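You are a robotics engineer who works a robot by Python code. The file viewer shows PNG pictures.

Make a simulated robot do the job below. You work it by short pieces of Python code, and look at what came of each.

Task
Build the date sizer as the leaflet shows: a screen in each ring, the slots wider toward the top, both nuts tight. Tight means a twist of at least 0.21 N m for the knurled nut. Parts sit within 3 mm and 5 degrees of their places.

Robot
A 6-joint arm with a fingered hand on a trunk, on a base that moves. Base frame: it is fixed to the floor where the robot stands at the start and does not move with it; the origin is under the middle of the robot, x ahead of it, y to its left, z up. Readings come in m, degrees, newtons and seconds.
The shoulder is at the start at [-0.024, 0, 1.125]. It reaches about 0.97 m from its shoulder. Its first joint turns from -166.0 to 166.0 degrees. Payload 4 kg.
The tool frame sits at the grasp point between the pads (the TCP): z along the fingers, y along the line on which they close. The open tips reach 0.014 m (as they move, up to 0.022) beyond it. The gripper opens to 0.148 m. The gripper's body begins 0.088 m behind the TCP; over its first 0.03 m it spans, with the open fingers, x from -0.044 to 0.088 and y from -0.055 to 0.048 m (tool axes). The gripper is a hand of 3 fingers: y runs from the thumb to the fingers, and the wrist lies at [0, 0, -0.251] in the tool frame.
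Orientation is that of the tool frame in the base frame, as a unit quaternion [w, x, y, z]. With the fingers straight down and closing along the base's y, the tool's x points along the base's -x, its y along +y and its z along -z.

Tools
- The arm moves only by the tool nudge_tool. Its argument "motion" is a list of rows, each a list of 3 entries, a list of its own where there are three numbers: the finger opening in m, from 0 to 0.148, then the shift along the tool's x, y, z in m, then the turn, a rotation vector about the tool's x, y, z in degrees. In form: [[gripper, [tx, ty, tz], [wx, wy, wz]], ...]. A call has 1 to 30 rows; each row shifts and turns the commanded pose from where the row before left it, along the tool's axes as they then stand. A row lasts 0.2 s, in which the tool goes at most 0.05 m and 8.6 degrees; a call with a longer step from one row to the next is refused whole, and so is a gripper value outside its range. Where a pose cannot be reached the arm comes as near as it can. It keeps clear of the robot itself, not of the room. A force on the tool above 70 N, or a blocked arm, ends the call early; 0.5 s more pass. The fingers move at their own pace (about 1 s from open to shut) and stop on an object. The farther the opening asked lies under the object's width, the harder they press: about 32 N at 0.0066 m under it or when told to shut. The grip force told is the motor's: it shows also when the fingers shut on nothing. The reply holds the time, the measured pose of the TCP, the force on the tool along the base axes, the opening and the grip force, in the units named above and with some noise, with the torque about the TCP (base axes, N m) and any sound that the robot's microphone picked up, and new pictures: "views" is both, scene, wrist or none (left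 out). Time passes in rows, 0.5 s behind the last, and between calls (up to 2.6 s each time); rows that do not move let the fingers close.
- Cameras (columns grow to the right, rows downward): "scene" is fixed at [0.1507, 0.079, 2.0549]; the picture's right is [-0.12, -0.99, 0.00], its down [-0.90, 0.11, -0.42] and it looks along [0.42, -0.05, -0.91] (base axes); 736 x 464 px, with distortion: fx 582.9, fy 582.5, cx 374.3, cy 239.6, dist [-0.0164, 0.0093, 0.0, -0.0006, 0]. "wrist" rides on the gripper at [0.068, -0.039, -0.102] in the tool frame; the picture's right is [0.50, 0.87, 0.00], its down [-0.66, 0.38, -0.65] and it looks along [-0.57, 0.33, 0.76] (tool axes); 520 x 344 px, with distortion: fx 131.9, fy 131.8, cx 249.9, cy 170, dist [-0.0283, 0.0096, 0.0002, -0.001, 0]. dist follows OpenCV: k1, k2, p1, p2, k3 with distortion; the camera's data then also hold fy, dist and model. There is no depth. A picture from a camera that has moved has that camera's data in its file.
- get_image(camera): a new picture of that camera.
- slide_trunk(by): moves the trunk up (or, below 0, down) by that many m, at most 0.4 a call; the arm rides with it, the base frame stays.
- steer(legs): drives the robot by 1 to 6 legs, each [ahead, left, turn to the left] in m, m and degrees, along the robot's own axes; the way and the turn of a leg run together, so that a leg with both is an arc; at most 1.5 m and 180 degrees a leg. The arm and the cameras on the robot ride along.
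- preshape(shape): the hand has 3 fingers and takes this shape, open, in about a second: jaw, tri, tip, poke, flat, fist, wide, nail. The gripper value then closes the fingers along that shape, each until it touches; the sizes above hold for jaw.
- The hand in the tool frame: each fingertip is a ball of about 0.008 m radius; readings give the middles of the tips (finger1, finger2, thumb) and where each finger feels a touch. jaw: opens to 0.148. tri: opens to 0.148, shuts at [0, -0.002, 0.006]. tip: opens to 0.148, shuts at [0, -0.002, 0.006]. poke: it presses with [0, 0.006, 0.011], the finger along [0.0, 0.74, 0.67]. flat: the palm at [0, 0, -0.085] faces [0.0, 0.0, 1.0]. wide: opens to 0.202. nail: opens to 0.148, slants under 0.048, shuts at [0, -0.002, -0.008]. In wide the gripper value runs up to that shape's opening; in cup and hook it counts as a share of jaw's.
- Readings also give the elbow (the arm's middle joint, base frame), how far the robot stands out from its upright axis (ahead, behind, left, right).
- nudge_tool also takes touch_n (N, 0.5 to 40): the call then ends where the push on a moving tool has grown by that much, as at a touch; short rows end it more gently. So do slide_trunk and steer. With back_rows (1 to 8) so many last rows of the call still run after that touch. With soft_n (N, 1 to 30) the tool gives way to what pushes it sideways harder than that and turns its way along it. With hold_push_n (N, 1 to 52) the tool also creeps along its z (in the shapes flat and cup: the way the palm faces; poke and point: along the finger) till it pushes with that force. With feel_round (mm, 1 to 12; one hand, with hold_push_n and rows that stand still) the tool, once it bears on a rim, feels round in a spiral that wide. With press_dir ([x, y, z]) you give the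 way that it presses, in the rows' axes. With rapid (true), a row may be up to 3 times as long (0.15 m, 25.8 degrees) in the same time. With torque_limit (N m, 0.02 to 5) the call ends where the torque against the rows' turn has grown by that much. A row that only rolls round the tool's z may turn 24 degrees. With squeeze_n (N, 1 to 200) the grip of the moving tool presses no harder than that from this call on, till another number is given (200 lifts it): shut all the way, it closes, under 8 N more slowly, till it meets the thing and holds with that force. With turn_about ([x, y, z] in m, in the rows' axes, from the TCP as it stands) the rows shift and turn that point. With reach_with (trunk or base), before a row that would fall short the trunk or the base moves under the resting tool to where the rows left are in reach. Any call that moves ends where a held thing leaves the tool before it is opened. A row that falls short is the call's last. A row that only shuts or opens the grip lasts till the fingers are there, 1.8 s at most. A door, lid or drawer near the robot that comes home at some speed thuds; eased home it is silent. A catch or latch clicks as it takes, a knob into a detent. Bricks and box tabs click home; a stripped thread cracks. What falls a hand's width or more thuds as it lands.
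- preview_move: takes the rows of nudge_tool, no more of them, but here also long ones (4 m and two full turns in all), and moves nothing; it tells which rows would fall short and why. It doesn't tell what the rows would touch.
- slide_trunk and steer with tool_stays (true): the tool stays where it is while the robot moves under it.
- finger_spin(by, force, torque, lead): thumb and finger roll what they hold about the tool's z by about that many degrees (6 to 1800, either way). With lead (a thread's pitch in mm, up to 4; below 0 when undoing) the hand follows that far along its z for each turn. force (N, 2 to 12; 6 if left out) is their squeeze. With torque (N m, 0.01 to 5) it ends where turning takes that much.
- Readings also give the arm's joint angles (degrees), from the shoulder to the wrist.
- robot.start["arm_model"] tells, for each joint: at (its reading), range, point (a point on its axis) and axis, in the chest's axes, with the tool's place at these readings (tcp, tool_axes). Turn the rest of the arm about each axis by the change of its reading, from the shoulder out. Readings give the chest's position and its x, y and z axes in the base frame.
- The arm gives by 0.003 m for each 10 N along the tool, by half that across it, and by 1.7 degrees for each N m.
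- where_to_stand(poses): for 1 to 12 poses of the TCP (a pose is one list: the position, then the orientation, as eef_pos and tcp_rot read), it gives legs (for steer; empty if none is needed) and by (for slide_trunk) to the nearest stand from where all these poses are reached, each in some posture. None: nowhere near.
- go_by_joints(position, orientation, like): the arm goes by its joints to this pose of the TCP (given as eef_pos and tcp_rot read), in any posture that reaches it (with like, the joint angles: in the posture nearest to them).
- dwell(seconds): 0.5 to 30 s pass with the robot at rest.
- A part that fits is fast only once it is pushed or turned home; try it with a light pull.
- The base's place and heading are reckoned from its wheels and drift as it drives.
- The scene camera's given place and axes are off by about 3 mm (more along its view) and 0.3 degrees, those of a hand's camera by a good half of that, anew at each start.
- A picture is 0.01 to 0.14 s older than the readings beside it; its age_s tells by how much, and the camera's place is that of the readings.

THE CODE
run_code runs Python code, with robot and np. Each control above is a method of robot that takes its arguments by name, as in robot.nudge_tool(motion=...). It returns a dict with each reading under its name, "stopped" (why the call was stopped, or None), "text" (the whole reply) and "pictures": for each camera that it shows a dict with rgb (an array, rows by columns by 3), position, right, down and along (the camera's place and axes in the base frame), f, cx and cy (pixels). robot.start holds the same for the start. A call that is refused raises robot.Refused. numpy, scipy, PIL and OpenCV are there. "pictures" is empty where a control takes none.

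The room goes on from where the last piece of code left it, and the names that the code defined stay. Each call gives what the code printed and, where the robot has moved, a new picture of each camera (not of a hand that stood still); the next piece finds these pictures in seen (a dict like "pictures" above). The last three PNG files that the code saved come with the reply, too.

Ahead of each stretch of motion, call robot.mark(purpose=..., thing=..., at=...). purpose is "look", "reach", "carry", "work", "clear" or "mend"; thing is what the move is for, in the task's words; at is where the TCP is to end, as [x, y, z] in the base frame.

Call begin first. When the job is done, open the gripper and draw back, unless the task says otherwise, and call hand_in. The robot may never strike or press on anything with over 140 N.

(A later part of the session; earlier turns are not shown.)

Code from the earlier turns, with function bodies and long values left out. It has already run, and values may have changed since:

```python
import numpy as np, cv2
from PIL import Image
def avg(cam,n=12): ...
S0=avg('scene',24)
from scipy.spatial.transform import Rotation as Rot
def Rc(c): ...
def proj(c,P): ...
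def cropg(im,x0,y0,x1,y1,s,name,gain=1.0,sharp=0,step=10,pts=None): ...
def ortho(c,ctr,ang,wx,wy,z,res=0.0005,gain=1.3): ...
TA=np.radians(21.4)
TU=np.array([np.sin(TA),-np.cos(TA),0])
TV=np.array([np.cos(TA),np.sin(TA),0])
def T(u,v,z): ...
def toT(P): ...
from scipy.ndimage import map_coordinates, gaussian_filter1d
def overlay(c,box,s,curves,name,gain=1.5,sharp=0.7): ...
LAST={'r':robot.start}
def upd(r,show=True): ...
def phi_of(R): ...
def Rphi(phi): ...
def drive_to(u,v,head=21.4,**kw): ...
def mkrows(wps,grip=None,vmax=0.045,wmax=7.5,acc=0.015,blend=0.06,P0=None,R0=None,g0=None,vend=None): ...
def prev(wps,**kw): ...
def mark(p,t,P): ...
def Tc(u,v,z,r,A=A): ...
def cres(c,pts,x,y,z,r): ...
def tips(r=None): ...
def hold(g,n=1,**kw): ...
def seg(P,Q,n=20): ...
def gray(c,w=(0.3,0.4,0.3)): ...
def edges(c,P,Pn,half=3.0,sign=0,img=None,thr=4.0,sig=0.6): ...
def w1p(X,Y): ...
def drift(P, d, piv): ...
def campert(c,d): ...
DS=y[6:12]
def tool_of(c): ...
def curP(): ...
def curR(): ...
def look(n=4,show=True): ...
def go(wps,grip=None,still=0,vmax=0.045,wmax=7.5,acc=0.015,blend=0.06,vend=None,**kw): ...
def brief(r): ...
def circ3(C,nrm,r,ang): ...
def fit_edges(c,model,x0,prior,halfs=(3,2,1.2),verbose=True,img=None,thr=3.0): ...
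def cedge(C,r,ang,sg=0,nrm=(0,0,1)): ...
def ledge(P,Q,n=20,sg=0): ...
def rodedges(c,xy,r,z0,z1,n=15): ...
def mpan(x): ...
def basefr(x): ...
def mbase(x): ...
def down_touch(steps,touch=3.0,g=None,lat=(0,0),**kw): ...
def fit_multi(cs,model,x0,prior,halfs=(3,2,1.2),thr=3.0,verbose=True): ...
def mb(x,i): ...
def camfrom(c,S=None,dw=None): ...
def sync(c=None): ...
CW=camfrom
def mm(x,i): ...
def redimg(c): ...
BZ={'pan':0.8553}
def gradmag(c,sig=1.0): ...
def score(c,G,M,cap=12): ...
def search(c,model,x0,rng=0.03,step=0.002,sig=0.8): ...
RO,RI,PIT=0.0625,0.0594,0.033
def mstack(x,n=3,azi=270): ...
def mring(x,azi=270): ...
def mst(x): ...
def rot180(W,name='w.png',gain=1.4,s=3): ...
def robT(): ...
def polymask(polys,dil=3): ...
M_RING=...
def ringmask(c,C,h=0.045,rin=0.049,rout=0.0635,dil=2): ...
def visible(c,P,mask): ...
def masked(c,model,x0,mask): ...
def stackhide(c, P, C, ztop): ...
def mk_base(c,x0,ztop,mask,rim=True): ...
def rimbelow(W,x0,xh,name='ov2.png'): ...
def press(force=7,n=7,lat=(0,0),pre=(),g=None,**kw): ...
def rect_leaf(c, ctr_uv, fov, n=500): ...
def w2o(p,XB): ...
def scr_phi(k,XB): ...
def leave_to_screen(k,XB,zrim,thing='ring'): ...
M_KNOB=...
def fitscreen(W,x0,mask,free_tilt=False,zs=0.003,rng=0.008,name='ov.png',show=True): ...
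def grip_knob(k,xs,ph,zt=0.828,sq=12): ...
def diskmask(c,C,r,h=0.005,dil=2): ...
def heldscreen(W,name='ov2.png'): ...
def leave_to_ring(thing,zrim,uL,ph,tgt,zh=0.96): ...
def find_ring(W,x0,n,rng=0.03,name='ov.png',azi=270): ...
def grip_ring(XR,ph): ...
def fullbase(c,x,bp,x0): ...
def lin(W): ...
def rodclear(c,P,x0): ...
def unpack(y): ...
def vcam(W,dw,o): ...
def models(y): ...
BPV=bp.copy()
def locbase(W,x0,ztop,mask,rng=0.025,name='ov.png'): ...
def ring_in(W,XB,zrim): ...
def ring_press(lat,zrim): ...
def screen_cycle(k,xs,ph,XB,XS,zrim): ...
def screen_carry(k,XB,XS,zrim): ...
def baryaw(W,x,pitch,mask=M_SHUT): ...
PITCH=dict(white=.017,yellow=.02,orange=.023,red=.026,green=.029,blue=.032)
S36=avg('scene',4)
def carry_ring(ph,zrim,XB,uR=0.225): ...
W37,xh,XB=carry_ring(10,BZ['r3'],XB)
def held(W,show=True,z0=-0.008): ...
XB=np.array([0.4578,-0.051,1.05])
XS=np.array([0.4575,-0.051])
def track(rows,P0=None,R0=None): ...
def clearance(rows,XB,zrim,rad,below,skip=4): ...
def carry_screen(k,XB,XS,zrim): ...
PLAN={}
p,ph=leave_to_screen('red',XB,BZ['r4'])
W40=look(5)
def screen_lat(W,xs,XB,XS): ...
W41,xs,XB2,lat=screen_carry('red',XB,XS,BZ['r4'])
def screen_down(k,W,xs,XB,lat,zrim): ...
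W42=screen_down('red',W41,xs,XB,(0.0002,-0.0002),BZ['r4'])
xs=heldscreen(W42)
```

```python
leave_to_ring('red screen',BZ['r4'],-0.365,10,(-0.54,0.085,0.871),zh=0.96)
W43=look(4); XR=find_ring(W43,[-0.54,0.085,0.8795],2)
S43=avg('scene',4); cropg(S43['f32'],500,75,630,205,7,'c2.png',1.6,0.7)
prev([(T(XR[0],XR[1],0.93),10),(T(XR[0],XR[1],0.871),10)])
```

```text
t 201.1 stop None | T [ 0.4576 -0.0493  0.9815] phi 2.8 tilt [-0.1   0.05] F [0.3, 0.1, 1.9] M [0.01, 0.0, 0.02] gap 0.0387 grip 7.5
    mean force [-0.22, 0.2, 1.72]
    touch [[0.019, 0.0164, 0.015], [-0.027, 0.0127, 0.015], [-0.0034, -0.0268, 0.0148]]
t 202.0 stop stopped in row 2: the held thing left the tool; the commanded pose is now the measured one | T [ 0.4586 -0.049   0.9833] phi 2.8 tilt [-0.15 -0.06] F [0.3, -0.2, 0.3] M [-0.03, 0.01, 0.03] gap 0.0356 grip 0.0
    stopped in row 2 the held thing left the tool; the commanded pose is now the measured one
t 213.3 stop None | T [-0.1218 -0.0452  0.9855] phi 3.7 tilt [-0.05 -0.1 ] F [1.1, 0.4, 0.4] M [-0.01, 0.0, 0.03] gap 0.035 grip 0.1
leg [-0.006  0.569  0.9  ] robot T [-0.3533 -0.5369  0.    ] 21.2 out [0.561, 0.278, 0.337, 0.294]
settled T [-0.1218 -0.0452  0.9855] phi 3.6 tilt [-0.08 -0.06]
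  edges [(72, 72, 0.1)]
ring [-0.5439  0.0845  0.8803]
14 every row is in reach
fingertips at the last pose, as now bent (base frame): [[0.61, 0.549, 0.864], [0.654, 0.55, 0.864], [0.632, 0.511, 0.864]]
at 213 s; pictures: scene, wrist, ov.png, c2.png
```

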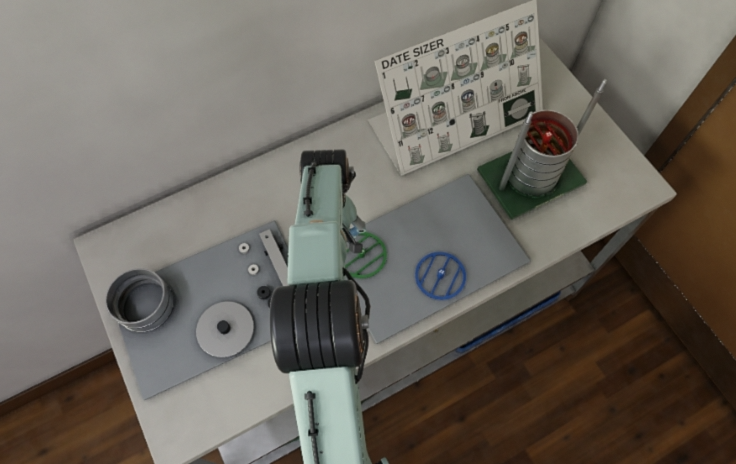

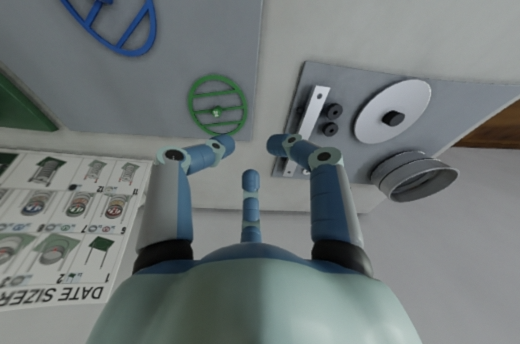

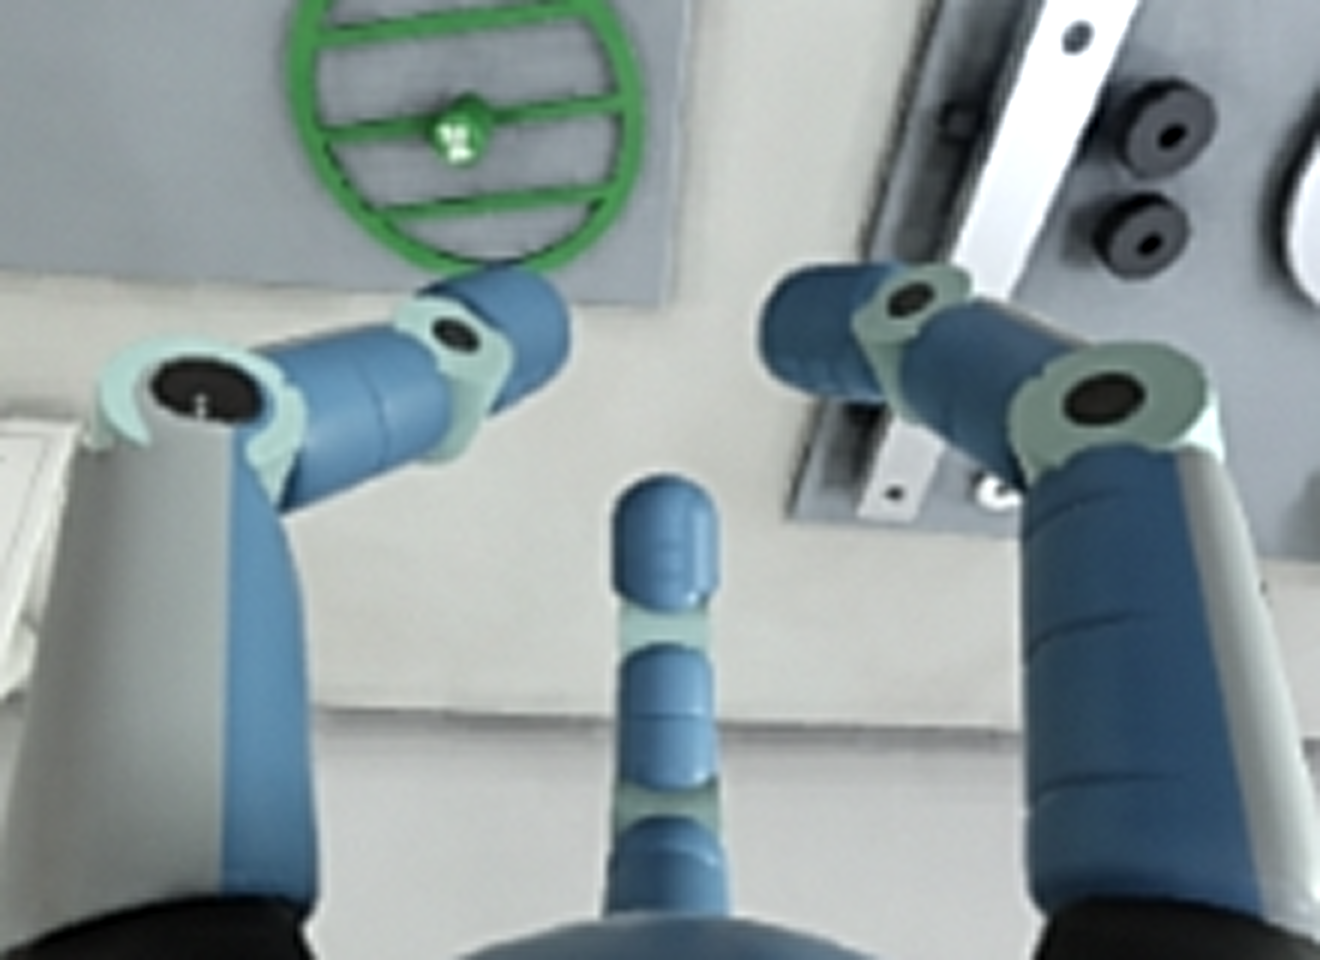

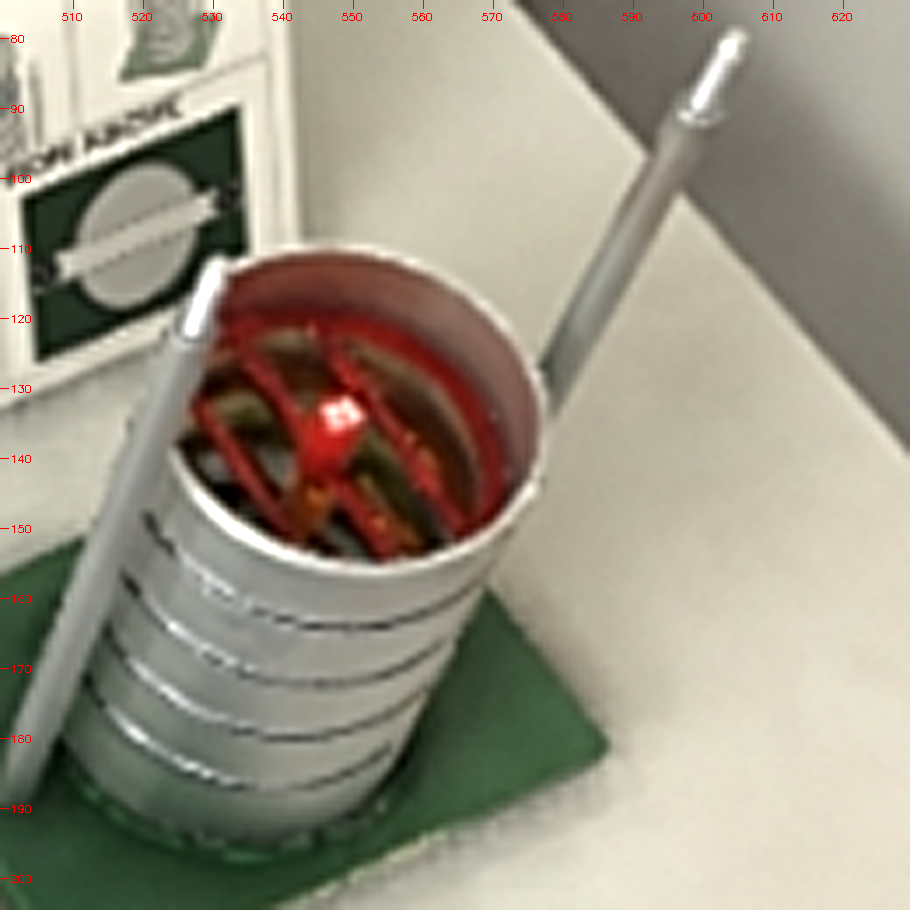

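```python
print(LAST['r']['text'])
S44=avg('scene',12)
cropg(S44['f32'],440,55,640,235,6,'c1.png',1.5,0.7)
d=np.abs(cv2.GaussianBlur(S44['f32']/S44['f32'][300:400,20:100].mean(),(0,0),0.7)-cv2.GaussianBlur(S36['f32']/S36['f32'][300:400,20:100].mean(),(0,0),0.7)).mean(2)
Image.fromarray(np.clip(cv2.resize(d,None,fx=2,fy=2)*200,0,255).astype(np.uint8)).save('diff.png')
Image.fromarray(ortho(campert(S44,DS),T(0.35,-0.03,0)[:2],TA,0.7,0.5,0.812,0.0005)).save('ortho.png')
```

```text
time: 213.3
eef_pos: [0.6635, 0.0969, 0.9855]
tcp_rot: [-0.001, 0.043, 0.999, 0.0]
contact_force: [1.1, 0.4, 0.4]
moment: [-0.01, 0.0, 0.03]
finger_gap: 0.035
grasp_force: 0.1
shape: jaw
fingertips: [[0.0221, 0.0138, 0.0057], [-0.0222, 0.0132, 0.0066], [0.0005, -0.026, 0.0066]]
joint angles: [24.7, 31.1, 0.0, 85.9, 3.9, 56.2, -90.3]
elbow: [0.3595, 0.1237, 1.3968]
trunk travel left (down, up): [-0.275, 0.042]
robot x, y, heading: [0.1212, 0.133, 21.2]
stands out: [0.561, 0.278, 0.337, 0.294]
chest position: [0.0697, 0.1108, 1.1305]
chest axes: [[0.9234, 0.3604, -0.1321], [-0.3638, 0.9315, -0.0014], [0.1225, 0.0493, 0.9912]]
at 213 s; pictures: c1.png, diff.png, ortho.png
```

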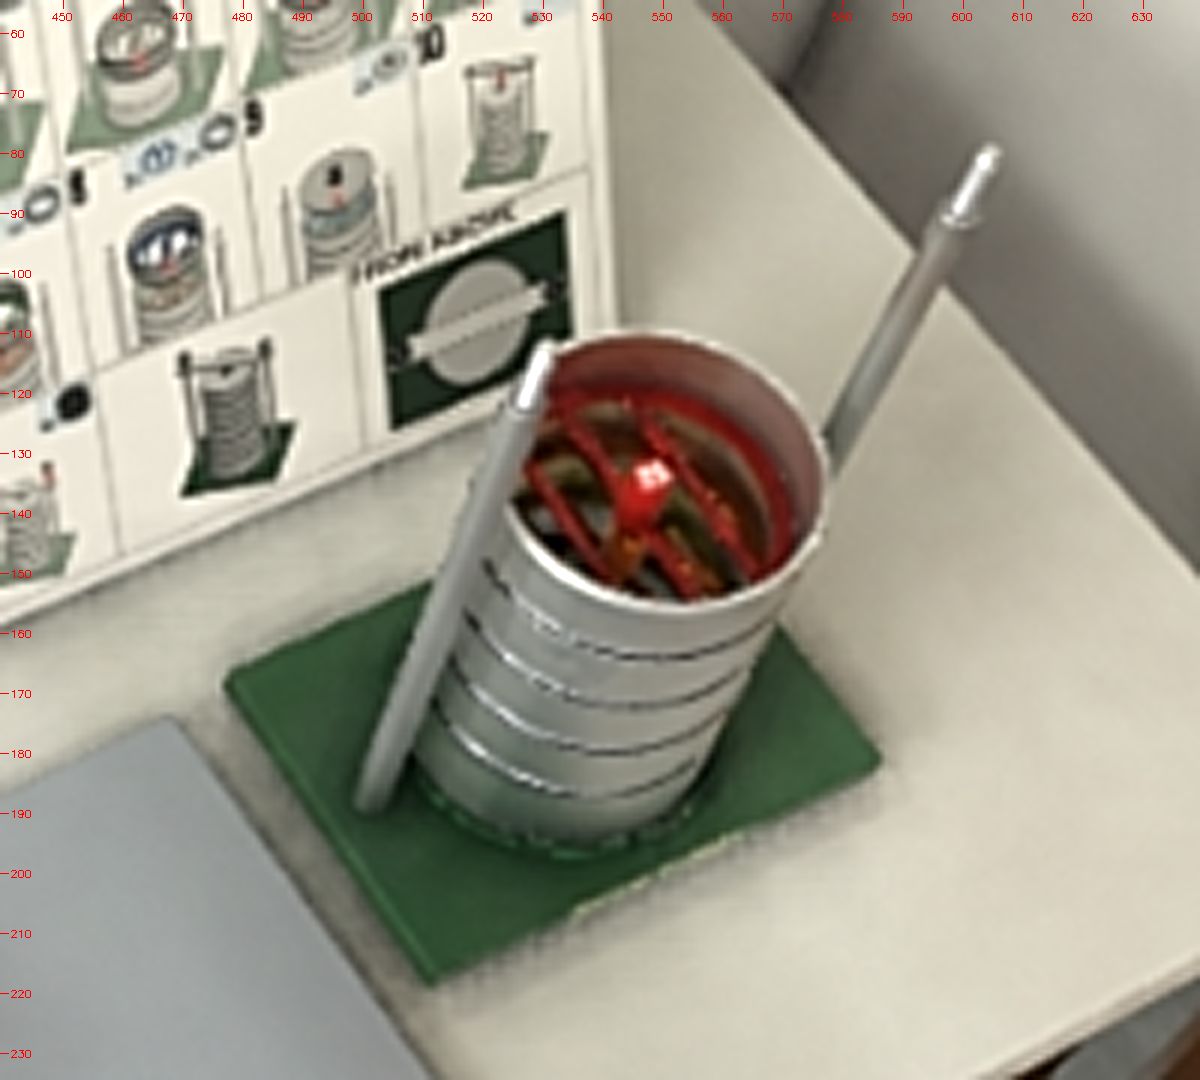

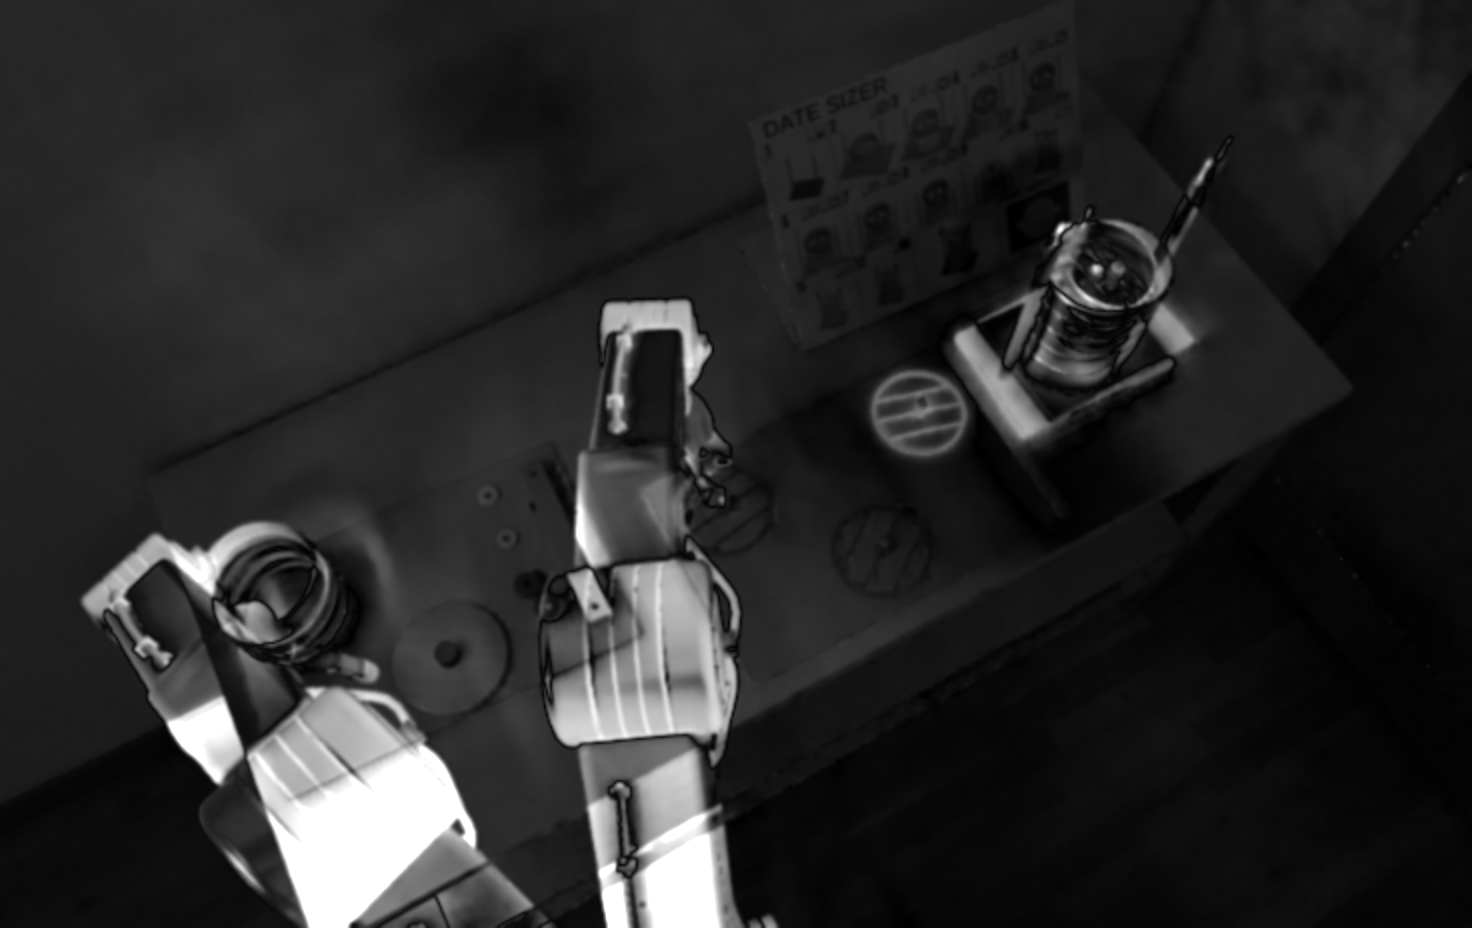

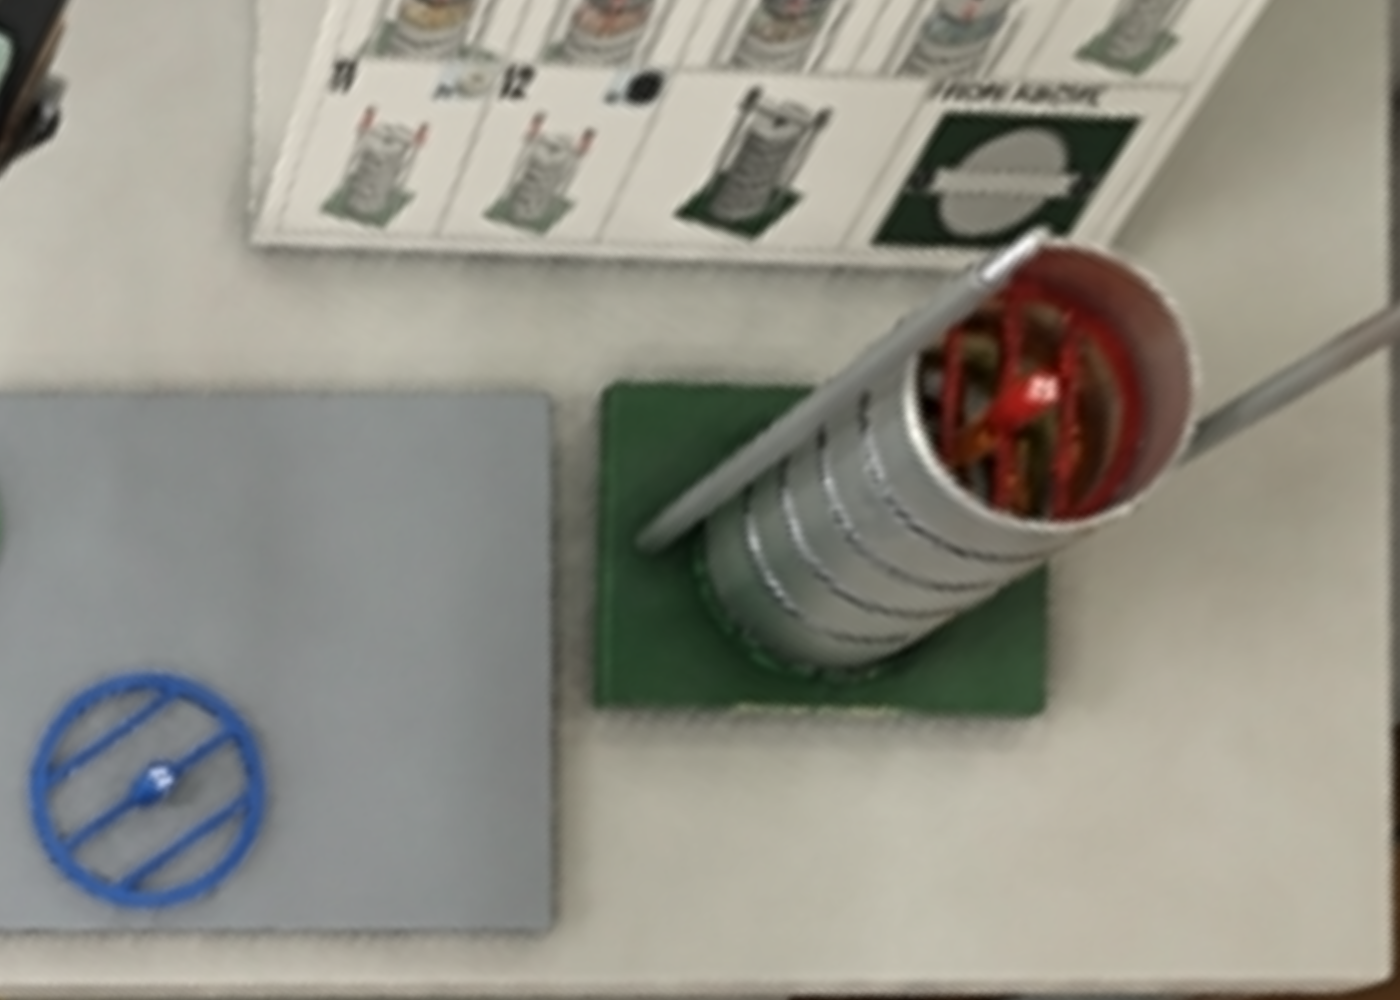

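```python
def upd(r,show=True):
    if 'eef_pos' in r: LAST['r']=r
    if show: brief(r)
    if r.get('stopped') and not ALLOW['stop']: raise RuntimeError('stopped: '+str(r['stopped']))
    return r
ALLOW={'stop':False}
def scene_base(S,x0,ztop,name=None):
    c=campert(S,DS)
    def mk(x1):
        M=fullbase(c,x1,BPV,x1); keep=[~stackhide2(c,P,T(x1[0],x1[1],0),ztop)&(rodclear2(c,P,x1) if j<4 else np.ones(len(P),bool)) for j,(P,Pn,sg) in enumerate(M)]
        x1=np.array(x1); return lambda x:[(P[k],Pn[k],sg) for (P,Pn,sg),k in zip(fullbase(c,x,BPV,x1),keep) if k.sum()>1]
    x=search(c,mk(x0),x0,0.008,0.002); m=mk(x)
    x,E=fit_edges(c,m,x,lambda x:[],halfs=(2.5,1.5,1),img=lin(S)*2,thr=2.5,verbose=False)
    if name: overlay(c,(460,60,630,230),6,[q[0] for q in m(x)]+[Tc(x[0],x[1],z,RO,np.r_[150:340:6] if z<ztop else np.r_[0:360:6]) for z in list(BZ.values()) if z<=ztop+1e-6],name,1.5)
    return x
def _seg(c,P): o=np.array(c['position']); t=np.linspace(0.7,0.995,300)[None,:,None]; return o+(P[:,None]-o)*t
def stackhide2(c,P,C,ztop): X=_seg(c,P); return ((np.hypot(X[...,0]-C[0],X[...,1]-C[1])<0.069)&(X[...,2]<ztop+0.005)).any(1)
def rodclear2(c,P,x0):
    C,eu,ev=basefr(x0); X=_seg(c,P); hid=np.zeros(len(P),bool)
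    for s_ in (1,-1): Q=C+s_*0.09*eu; hid|=((np.hypot(X[...,0]-Q[0],X[...,1]-Q[1])<0.013)&(X[...,2]<1.12)).any(1)
    return ~hid
b0=scene_base(S0,[0.4535,-0.0455,1.8],0.80); b1=scene_base(S36,[0.4535,-0.0455,1.8],0.957,'c2.png'); b2=scene_base(S44,[0.4125,-0.054,-1.0],0.991,'c1.png')
print(b0.round(4),b1.round(4),b2.round(4),'moved',np.hypot(*(b2-b0)[:2]).round(4),'turned',round(b2[2]-b0[2],1))
```

```text
[ 0.4502 -0.0448  1.4442] [ 0.45   -0.0449  1.4084] [ 0.4122 -0.0542 -1.6467] moved 0.0391 turned -3.1
at 213 s; pictures: c2.png, c1.png
```

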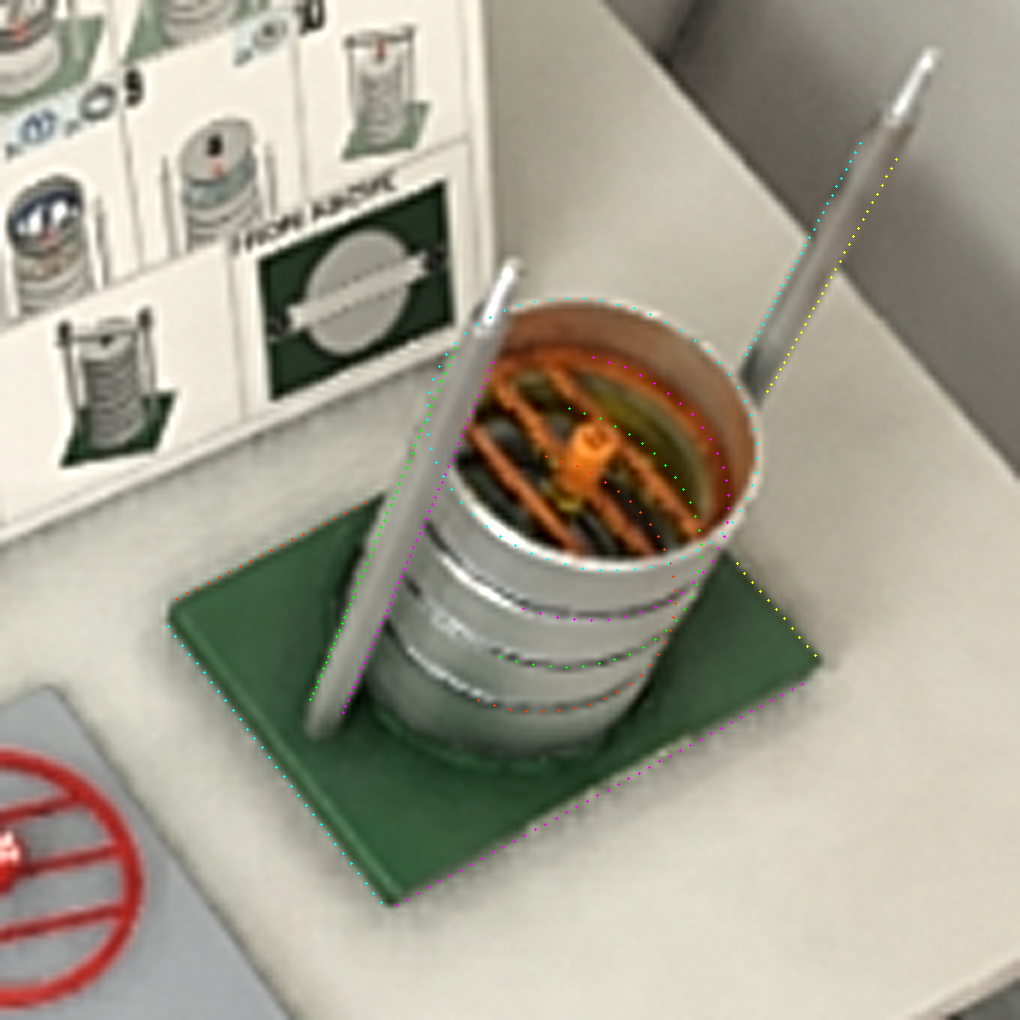

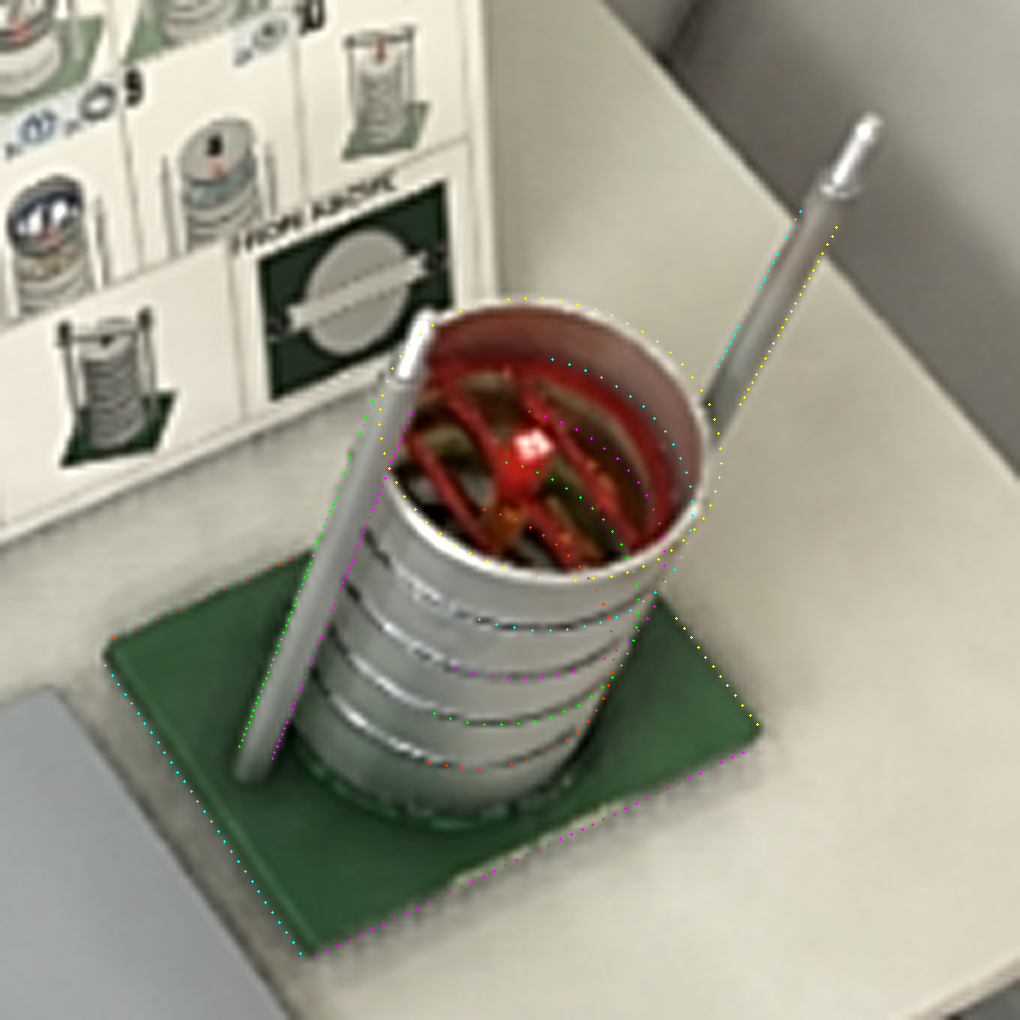

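```python
mark('reach','ring',T(XR[0],XR[1],0.872))
r=go([(T(-0.40,0.035,0.965),8,0.148),(T(XR[0],XR[1]-0.002,0.945),10,0.148),(T(XR[0],XR[1],0.925),10,0.148)],grip=0.035,blend=0.03,vend=0.005)
W45=look(4); XR=find_ring(W45,[XR[0],XR[1],0.8795],0,rng=0.008)
```

```text
t 216.3 stop None | T [-0.544   0.0874  0.9227] phi 10.0 tilt [ 0.11 -0.04] F [-0.3, 0.7, -0.3] M [-0.01, -0.02, 0.01] gap 0.1474 grip 0.0
settled T [-0.544   0.0874  0.9227] phi 10.2 tilt [ 0.18 -0.25]
  edges [(72, 72, 0.1)]
ring [-0.5388  0.085   0.8803]
at 216 s; pictures: scene, wrist, ov.png
```

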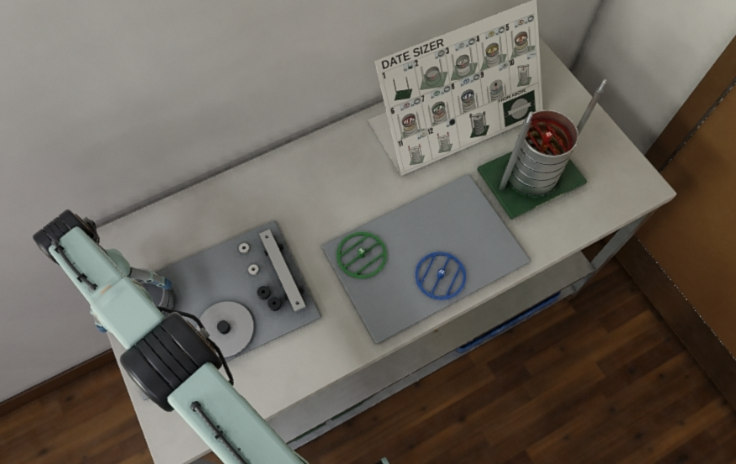

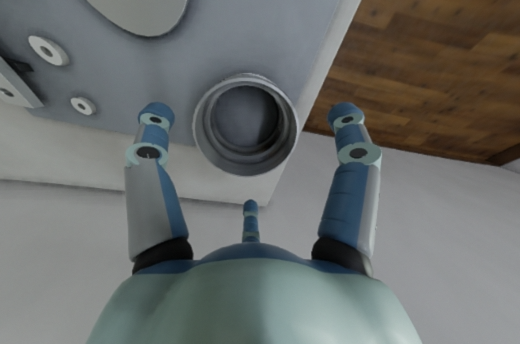

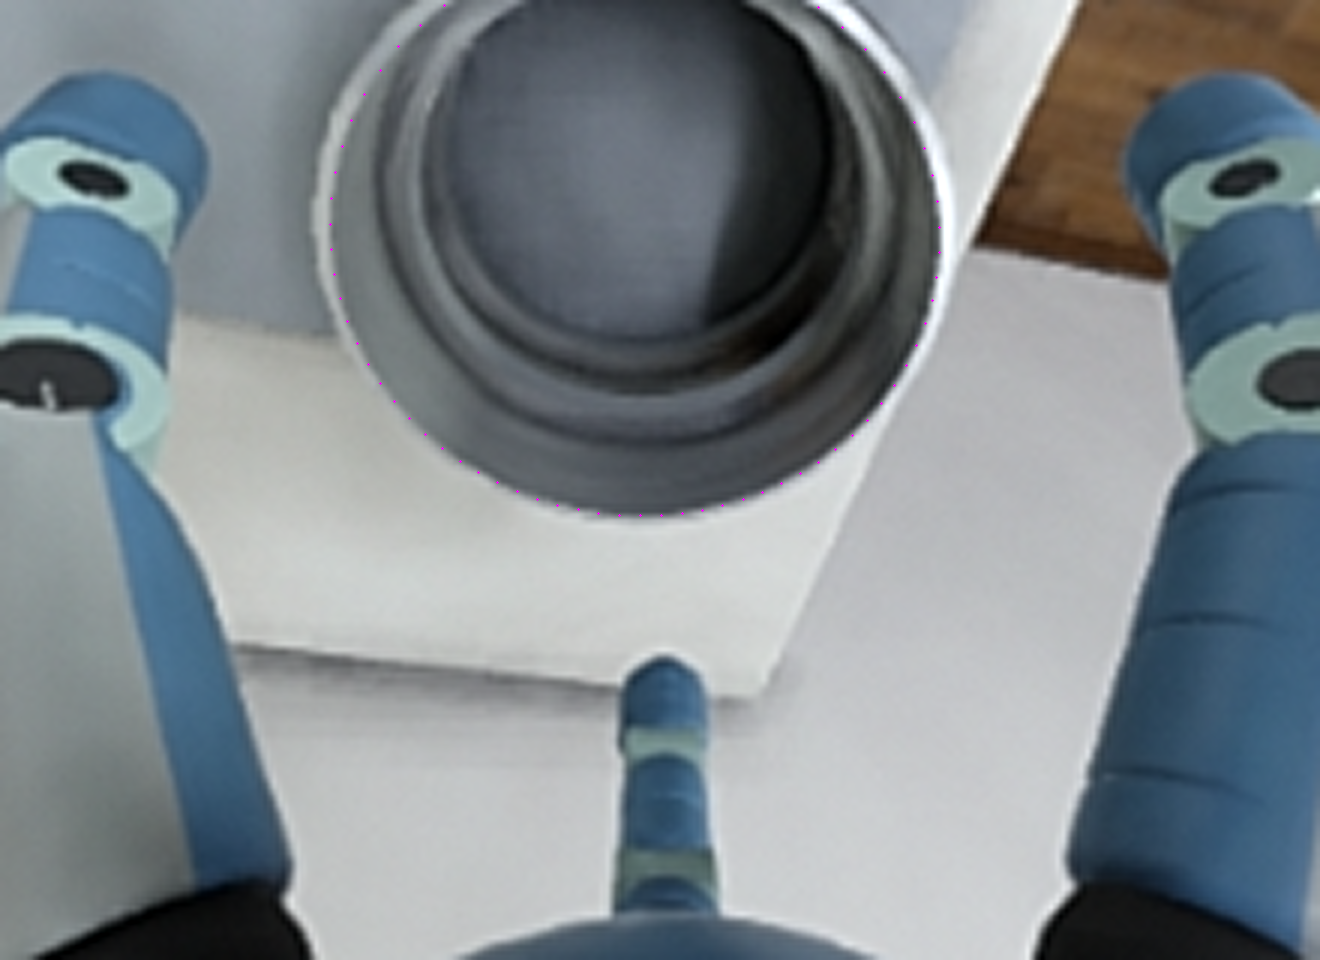

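```python
def grip_ring(XR,ph):
    tg=T(XR[0],XR[1],XR[2]-0.008)-Rphi(ph).apply([0.0005,-0.0015,0]); sync(); P=toT(curP())
    mark('reach','ring',tg)
    hz=max(0.05,P[2]-tg[2]-0.025) if np.linalg.norm((curP()-tg)[:2])>0.02 else 0.03
    r=go([(tg+[0,0,hz],ph),(tg,ph)],grip=0.148,vmax=0.035,acc=0.012,blend=0.025,vend=0.005)
    e=toT(r['eef_pos'])-toT(tg); print('   err',e.round(4))
    assert np.hypot(e[0],e[1])<0.006 and abs(r['contact_force'][2])<3
    r=hold(0.10,squeeze_n=18); print(tips()[0].round(4))
    assert 0.116<r['finger_gap']<0.125 and len(r.get('touch',[]))==3
def carry_ring(ph,zrim,XB,uR=0.19):
    P=toT(curP()); rb,h=robT(); zc=zrim+0.072
    mark('carry','ring',T(XB[0],XB[1],zrim+0.026))
    z1=P[2]+0.05; z2=max(P[2]+0.06,0.5*(P[2]+0.06+zc),0.91)
    r=go([(T(P[0],P[1],z1),ph),(T(P[0]+0.12,P[1]-0.11,z2),0.75*ph),(T(XB[0]-(uR-rb[0]),XB[1]-0.135,zc),XB[2])],grip=0.10,blend=0.025,acc=0.012)
    assert toT(r['eef_pos'])[1]<XB[1]-0.125
    r=drive_to(uR-0.02*(uR-rb[0]),-0.54,head=21.4)
    W=look(6); xh,_=held(W); c=CW(W)
    X=locbase(W,XB,zrim,M_RING|ringmask(c,T(*xh[:3]))); return W,xh,X
XB=np.array([0.420,-0.060,-2.05])
grip_ring(XR,10)
W46,xh,XB=carry_ring(10,BZ['r4'],XB)
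cropg(W46['f32'],190,90,310,220,9,'c1.png',2,0.7)
```

```text
t 217.5 stop None | T [-0.5372  0.0859  0.8742] phi 10.2 tilt [-0.36  0.01] F [0.4, 1.2, 0.5] M [-0.01, -0.05, -0.03] gap 0.1474 grip 0.1
   err [ 0.0029 -0.0001  0.0019]
t 218.6 stop None | T [-0.5376  0.0859  0.8745] phi 10.2 tilt [-0.25 -0.03] F [0.1, 0.5, 0.4] M [-0.08, -0.01, 0.02] gap 0.12 grip 18.0
    mean force [0.31, 0.51, -0.03]
    touch [[0.0529, 0.03, 0.0057], [-0.0538, 0.0302, 0.0061], [0.0013, -0.0644, 0.0009]]
[-0.0005 -0.0017  0.0671]
t 222.6 stop None | T [-0.123  -0.202   1.0596] phi -2.3 tilt [-0.05  0.15] F [-0.7, -0.3, -1.2] M [-0.02, 0.04, -0.06] gap 0.1183 grip 17.5
    touch [[0.0539, 0.0289, 0.0061], [-0.0526, 0.0303, 0.0056], [0.0014, -0.0644, -0.0004]]
t 227.9 stop None | T [ 0.4235 -0.2058  1.0596] phi -2.9 tilt [-0.05  0.15] F [0.1, 0.0, -1.0] M [0.01, 0.01, 0.01] gap 0.1187 grip 18.7
    touch [[0.0528, 0.0293, 0.0054], [-0.0538, 0.0283, 0.0059], [0.0013, -0.0646, -0.0008]]
leg [-0.001 -0.532 -0.1  ] robot T [ 0.192  -0.5414  0.    ] 20.6 out [0.421, 0.278, 0.335, 0.301]
settled T [ 0.4235 -0.2058  1.0596] phi -2.8 tilt [-0.05  0.16]
held ring [ 0.424  -0.2078  1.0665 -0.0116  0.0102] tips [ 0.4251 -0.2071  1.0676] rel TCP [ 0.0005 -0.002   0.0069]
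  edges [(35, 39, 0.06), (11, 18, 0.36), (13, 17, 0.18), (17, 17, 0.24), (12, 21, 0.46), (18, 20, 0.24)]
base [ 0.4192 -0.0563 -1.8204]
at 228 s; pictures: scene, wrist, ov.png, c1.png
```

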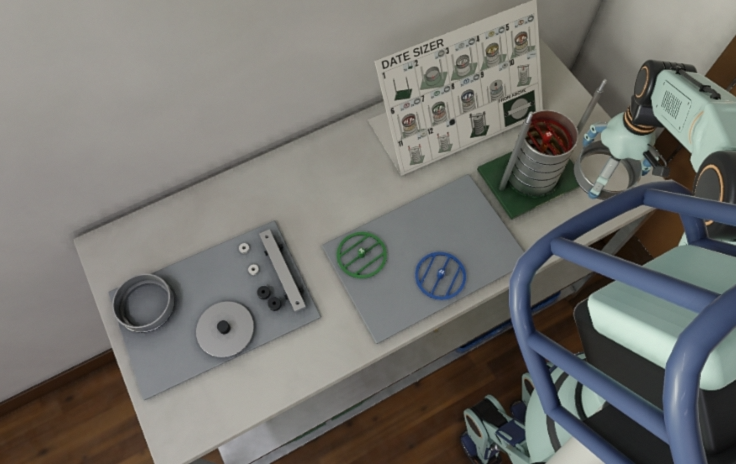

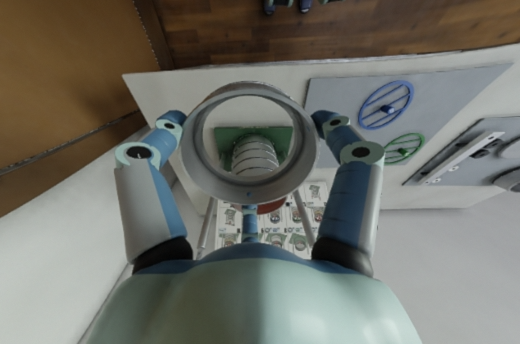

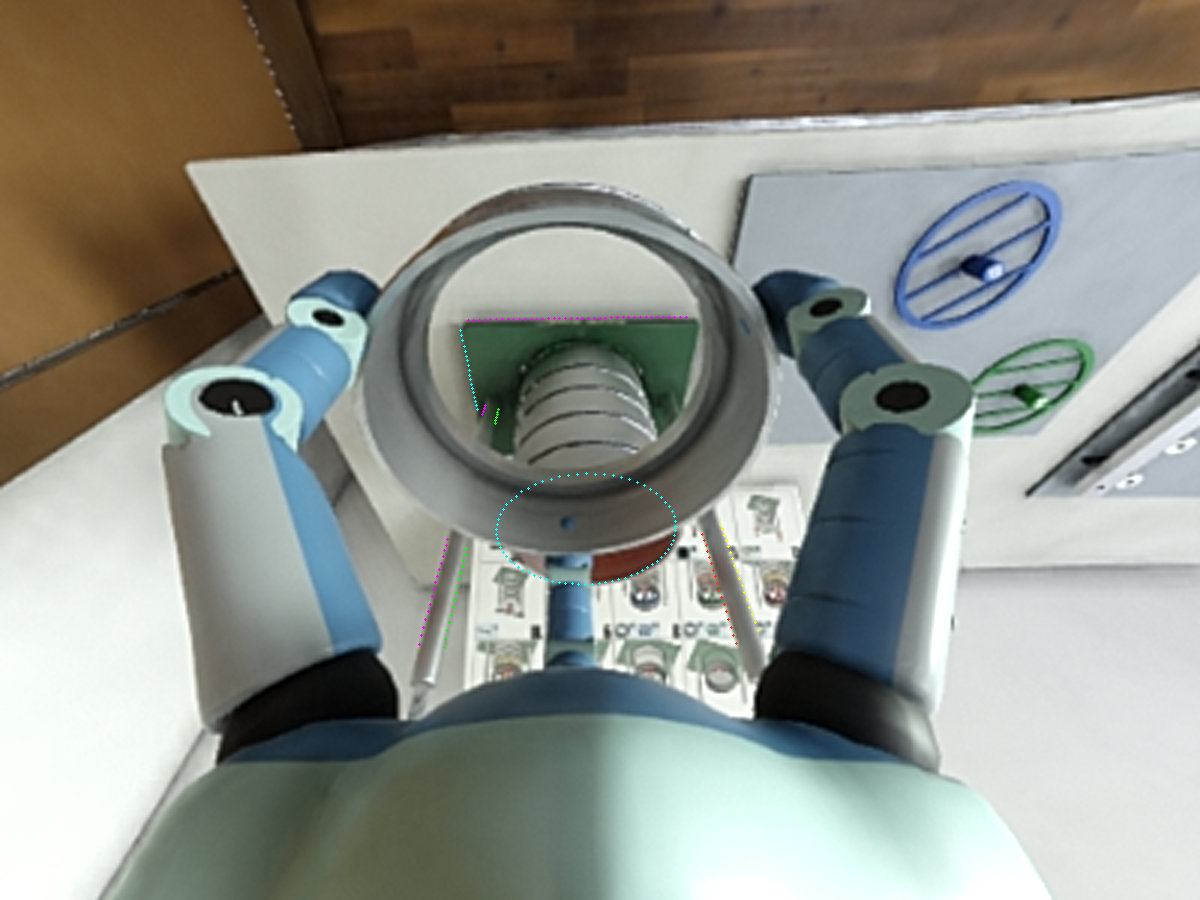

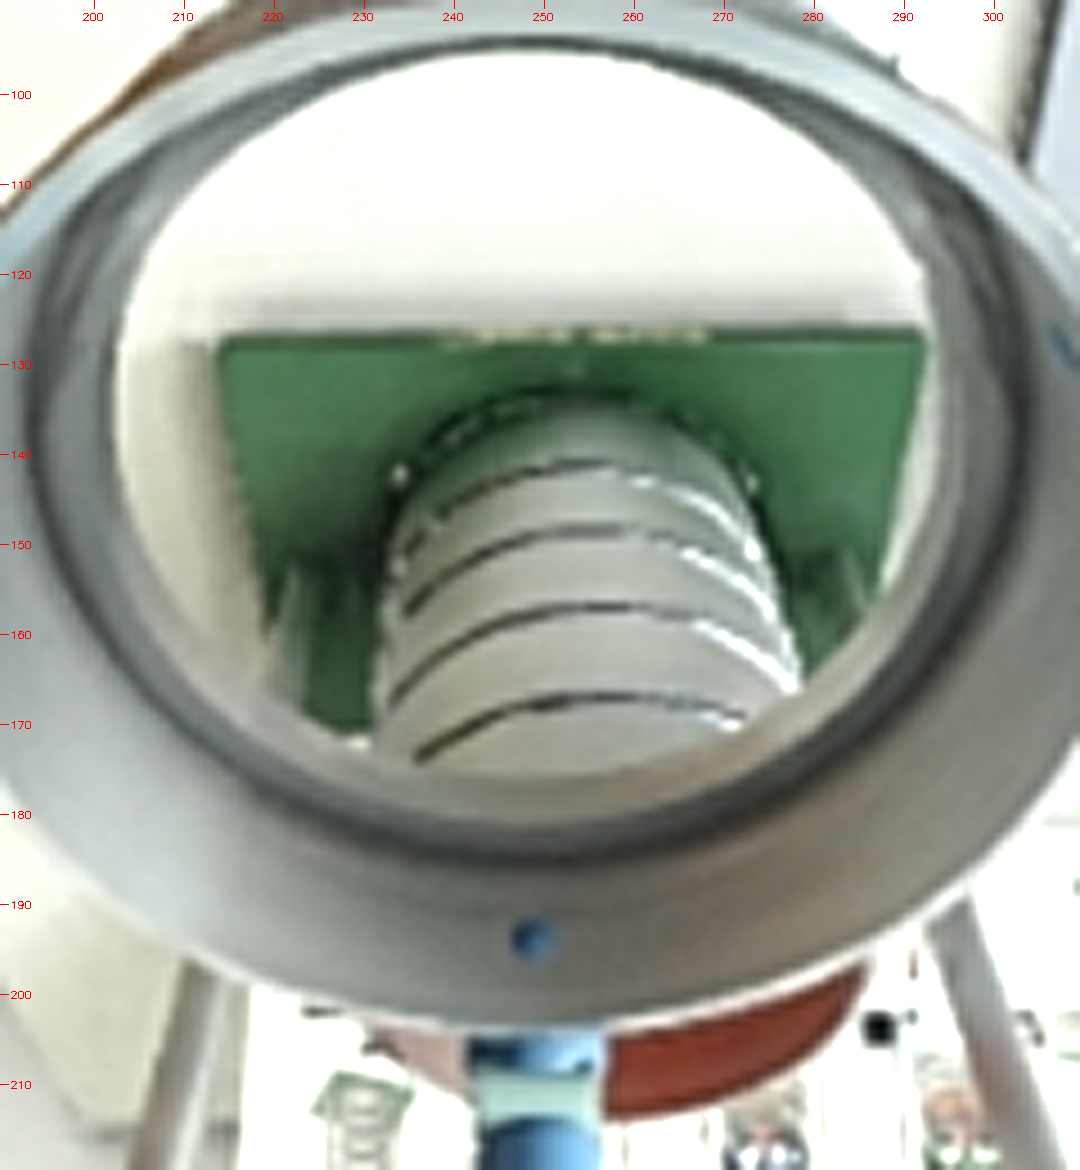

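```python
def joints(W,X,nz,mask,name=None):
    c=CW(W); g=gray(W); out=[]; cur=[]
    rid=cv2.GaussianBlur(g,(0,0),1.6)-cv2.GaussianBlur(g,(0,0),0.5)
    for z in nz:
        best=[]
        A_=np.r_[215:326:3]
        k=visible(c,circ3(T(X[0],X[1],z),(0,0,1),RO,A_),mask)
        if k.sum()<10: continue
        for du in np.arange(-0.007,0.0071,0.0005):
            for dv in np.arange(-0.005,0.0051,0.0005):
                uv=proj(c,circ3(T(X[0]+du,X[1]+dv,z),(0,0,1),RO,A_[k])); best.append((np.clip(map_coordinates(rid,[uv[:,1],uv[:,0]],order=1),-5,25).mean(),du,dv))
        s_,du,dv=max(best); print('  z',z,'off',round(du*1000,1),round(dv*1000,1),round(s_,1)); cur.append(circ3(T(X[0]+du,X[1]+dv,z),(0,0,1),RO,A_[k]))
    if name: overlay(c,(200,110,300,220),9,cur,name,1.7)
c=CW(W37); x,_=held(W37,False); print('before'); joints(W37,[0.4585,-0.0526],[0.8555,0.8895,0.9235],M_RING|ringmask(c,T(*x[:3]),dil=1))
c=CW(W46); print('after'); joints(W46,XB,[0.8555,0.8895,0.9235,0.9575],M_RING|ringmask(c,T(*xh[:3]),dil=1),'ov.png')
# top rim in the scene picture
for S,bx,z in ((S36,b1,0.957),(S44,b2,0.991)):
    c=campert(S,DS); m=lambda x:[cedge(T(x[0],x[1],z+0.0005),RI,np.r_[-60:120:4],-1)]
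    x,E=fit_edges(c,m,bx[:2],lambda x:[],halfs=(2,1.2,0.8),verbose=False); print('scene rim offset',((x-bx[:2])*1000).round(1))
```

```text
before
  z 0.8555 off -5.5 -0.0 4.3
  z 0.8895 off -3.0 -0.0 7.8
  z 0.9235 off 0.5 1.0 9.2
after
  z 0.8555 off -7.0 1.0 3.8
  z 0.8895 off -6.0 1.5 6.2
  z 0.9235 off -6.0 2.5 7.3
  z 0.9575 off -5.5 3.5 11.1
scene rim offset [ 1.6 -0.2]
scene rim offset [-4.2  1.4]
at 228 s; pictures: ov.png
```

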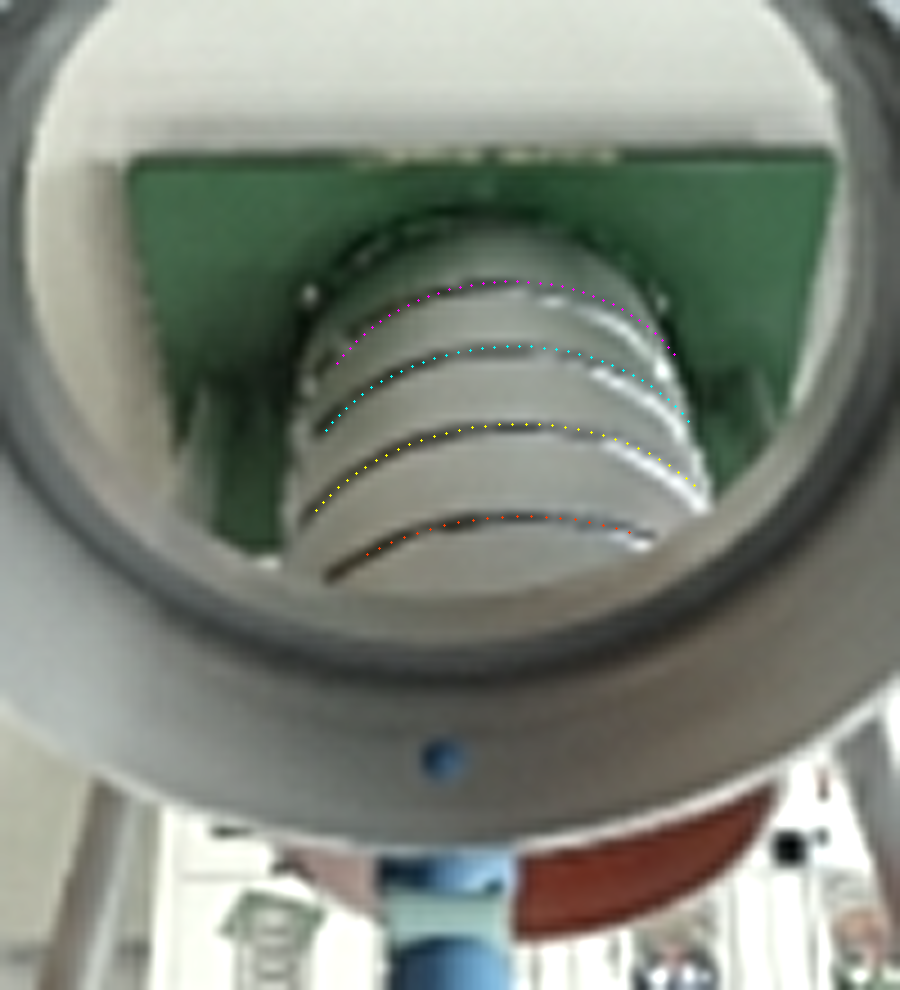

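```python
XS=XB[:2]+[-0.0045,0.001]
rel=np.array([0.0005,-0.0022]); tg=XS-rel; zr=BZ['r4']
mark('carry','ring',T(tg[0],tg[1],zr+0.025))
r=go([(T(tg[0],tg[1]-0.005,zr+0.072),XB[2]),(T(tg[0],tg[1],zr+0.052),XB[2])],vmax=0.03,acc=0.012,blend=0.03,vend=0.004)
W47=look(10); xh,_=held(W47); c=CW(W47)
XB2=locbase(W47,XB,zr,M_RING|ringmask(c,T(*xh[:3])),rng=0.004)
cropg(W47['f32'],175,60,325,215,8,'c1.png',2.4,0.9)
```

```text
t 230.0 stop None | T [ 0.4151 -0.054   1.0432] phi -1.8 tilt [-0.1 -0.2] F [-0.6, 0.6, -0.4] M [0.02, 0.0, -0.05] gap 0.1187 grip 18.4
    touch [[0.0535, 0.0294, 0.0056], [-0.0543, 0.0291, 0.0059], [0.0014, -0.0637, -0.001]]
settled T [ 0.4151 -0.054   1.0432] phi -2.0 tilt [-0.05 -0.22]
held ring [ 0.4155 -0.0558  1.05   -0.0164  0.0022] tips [ 0.4168 -0.0552  1.0512] rel TCP [ 0.0004 -0.0018  0.0068]
  edges [(40, 40, 0.1), (13, 13, 0.13), (5, 13, 0.83)]
base [ 0.4214 -0.0561 -2.1646]
at 230 s; pictures: scene, wrist, ov.png, c1.png
```

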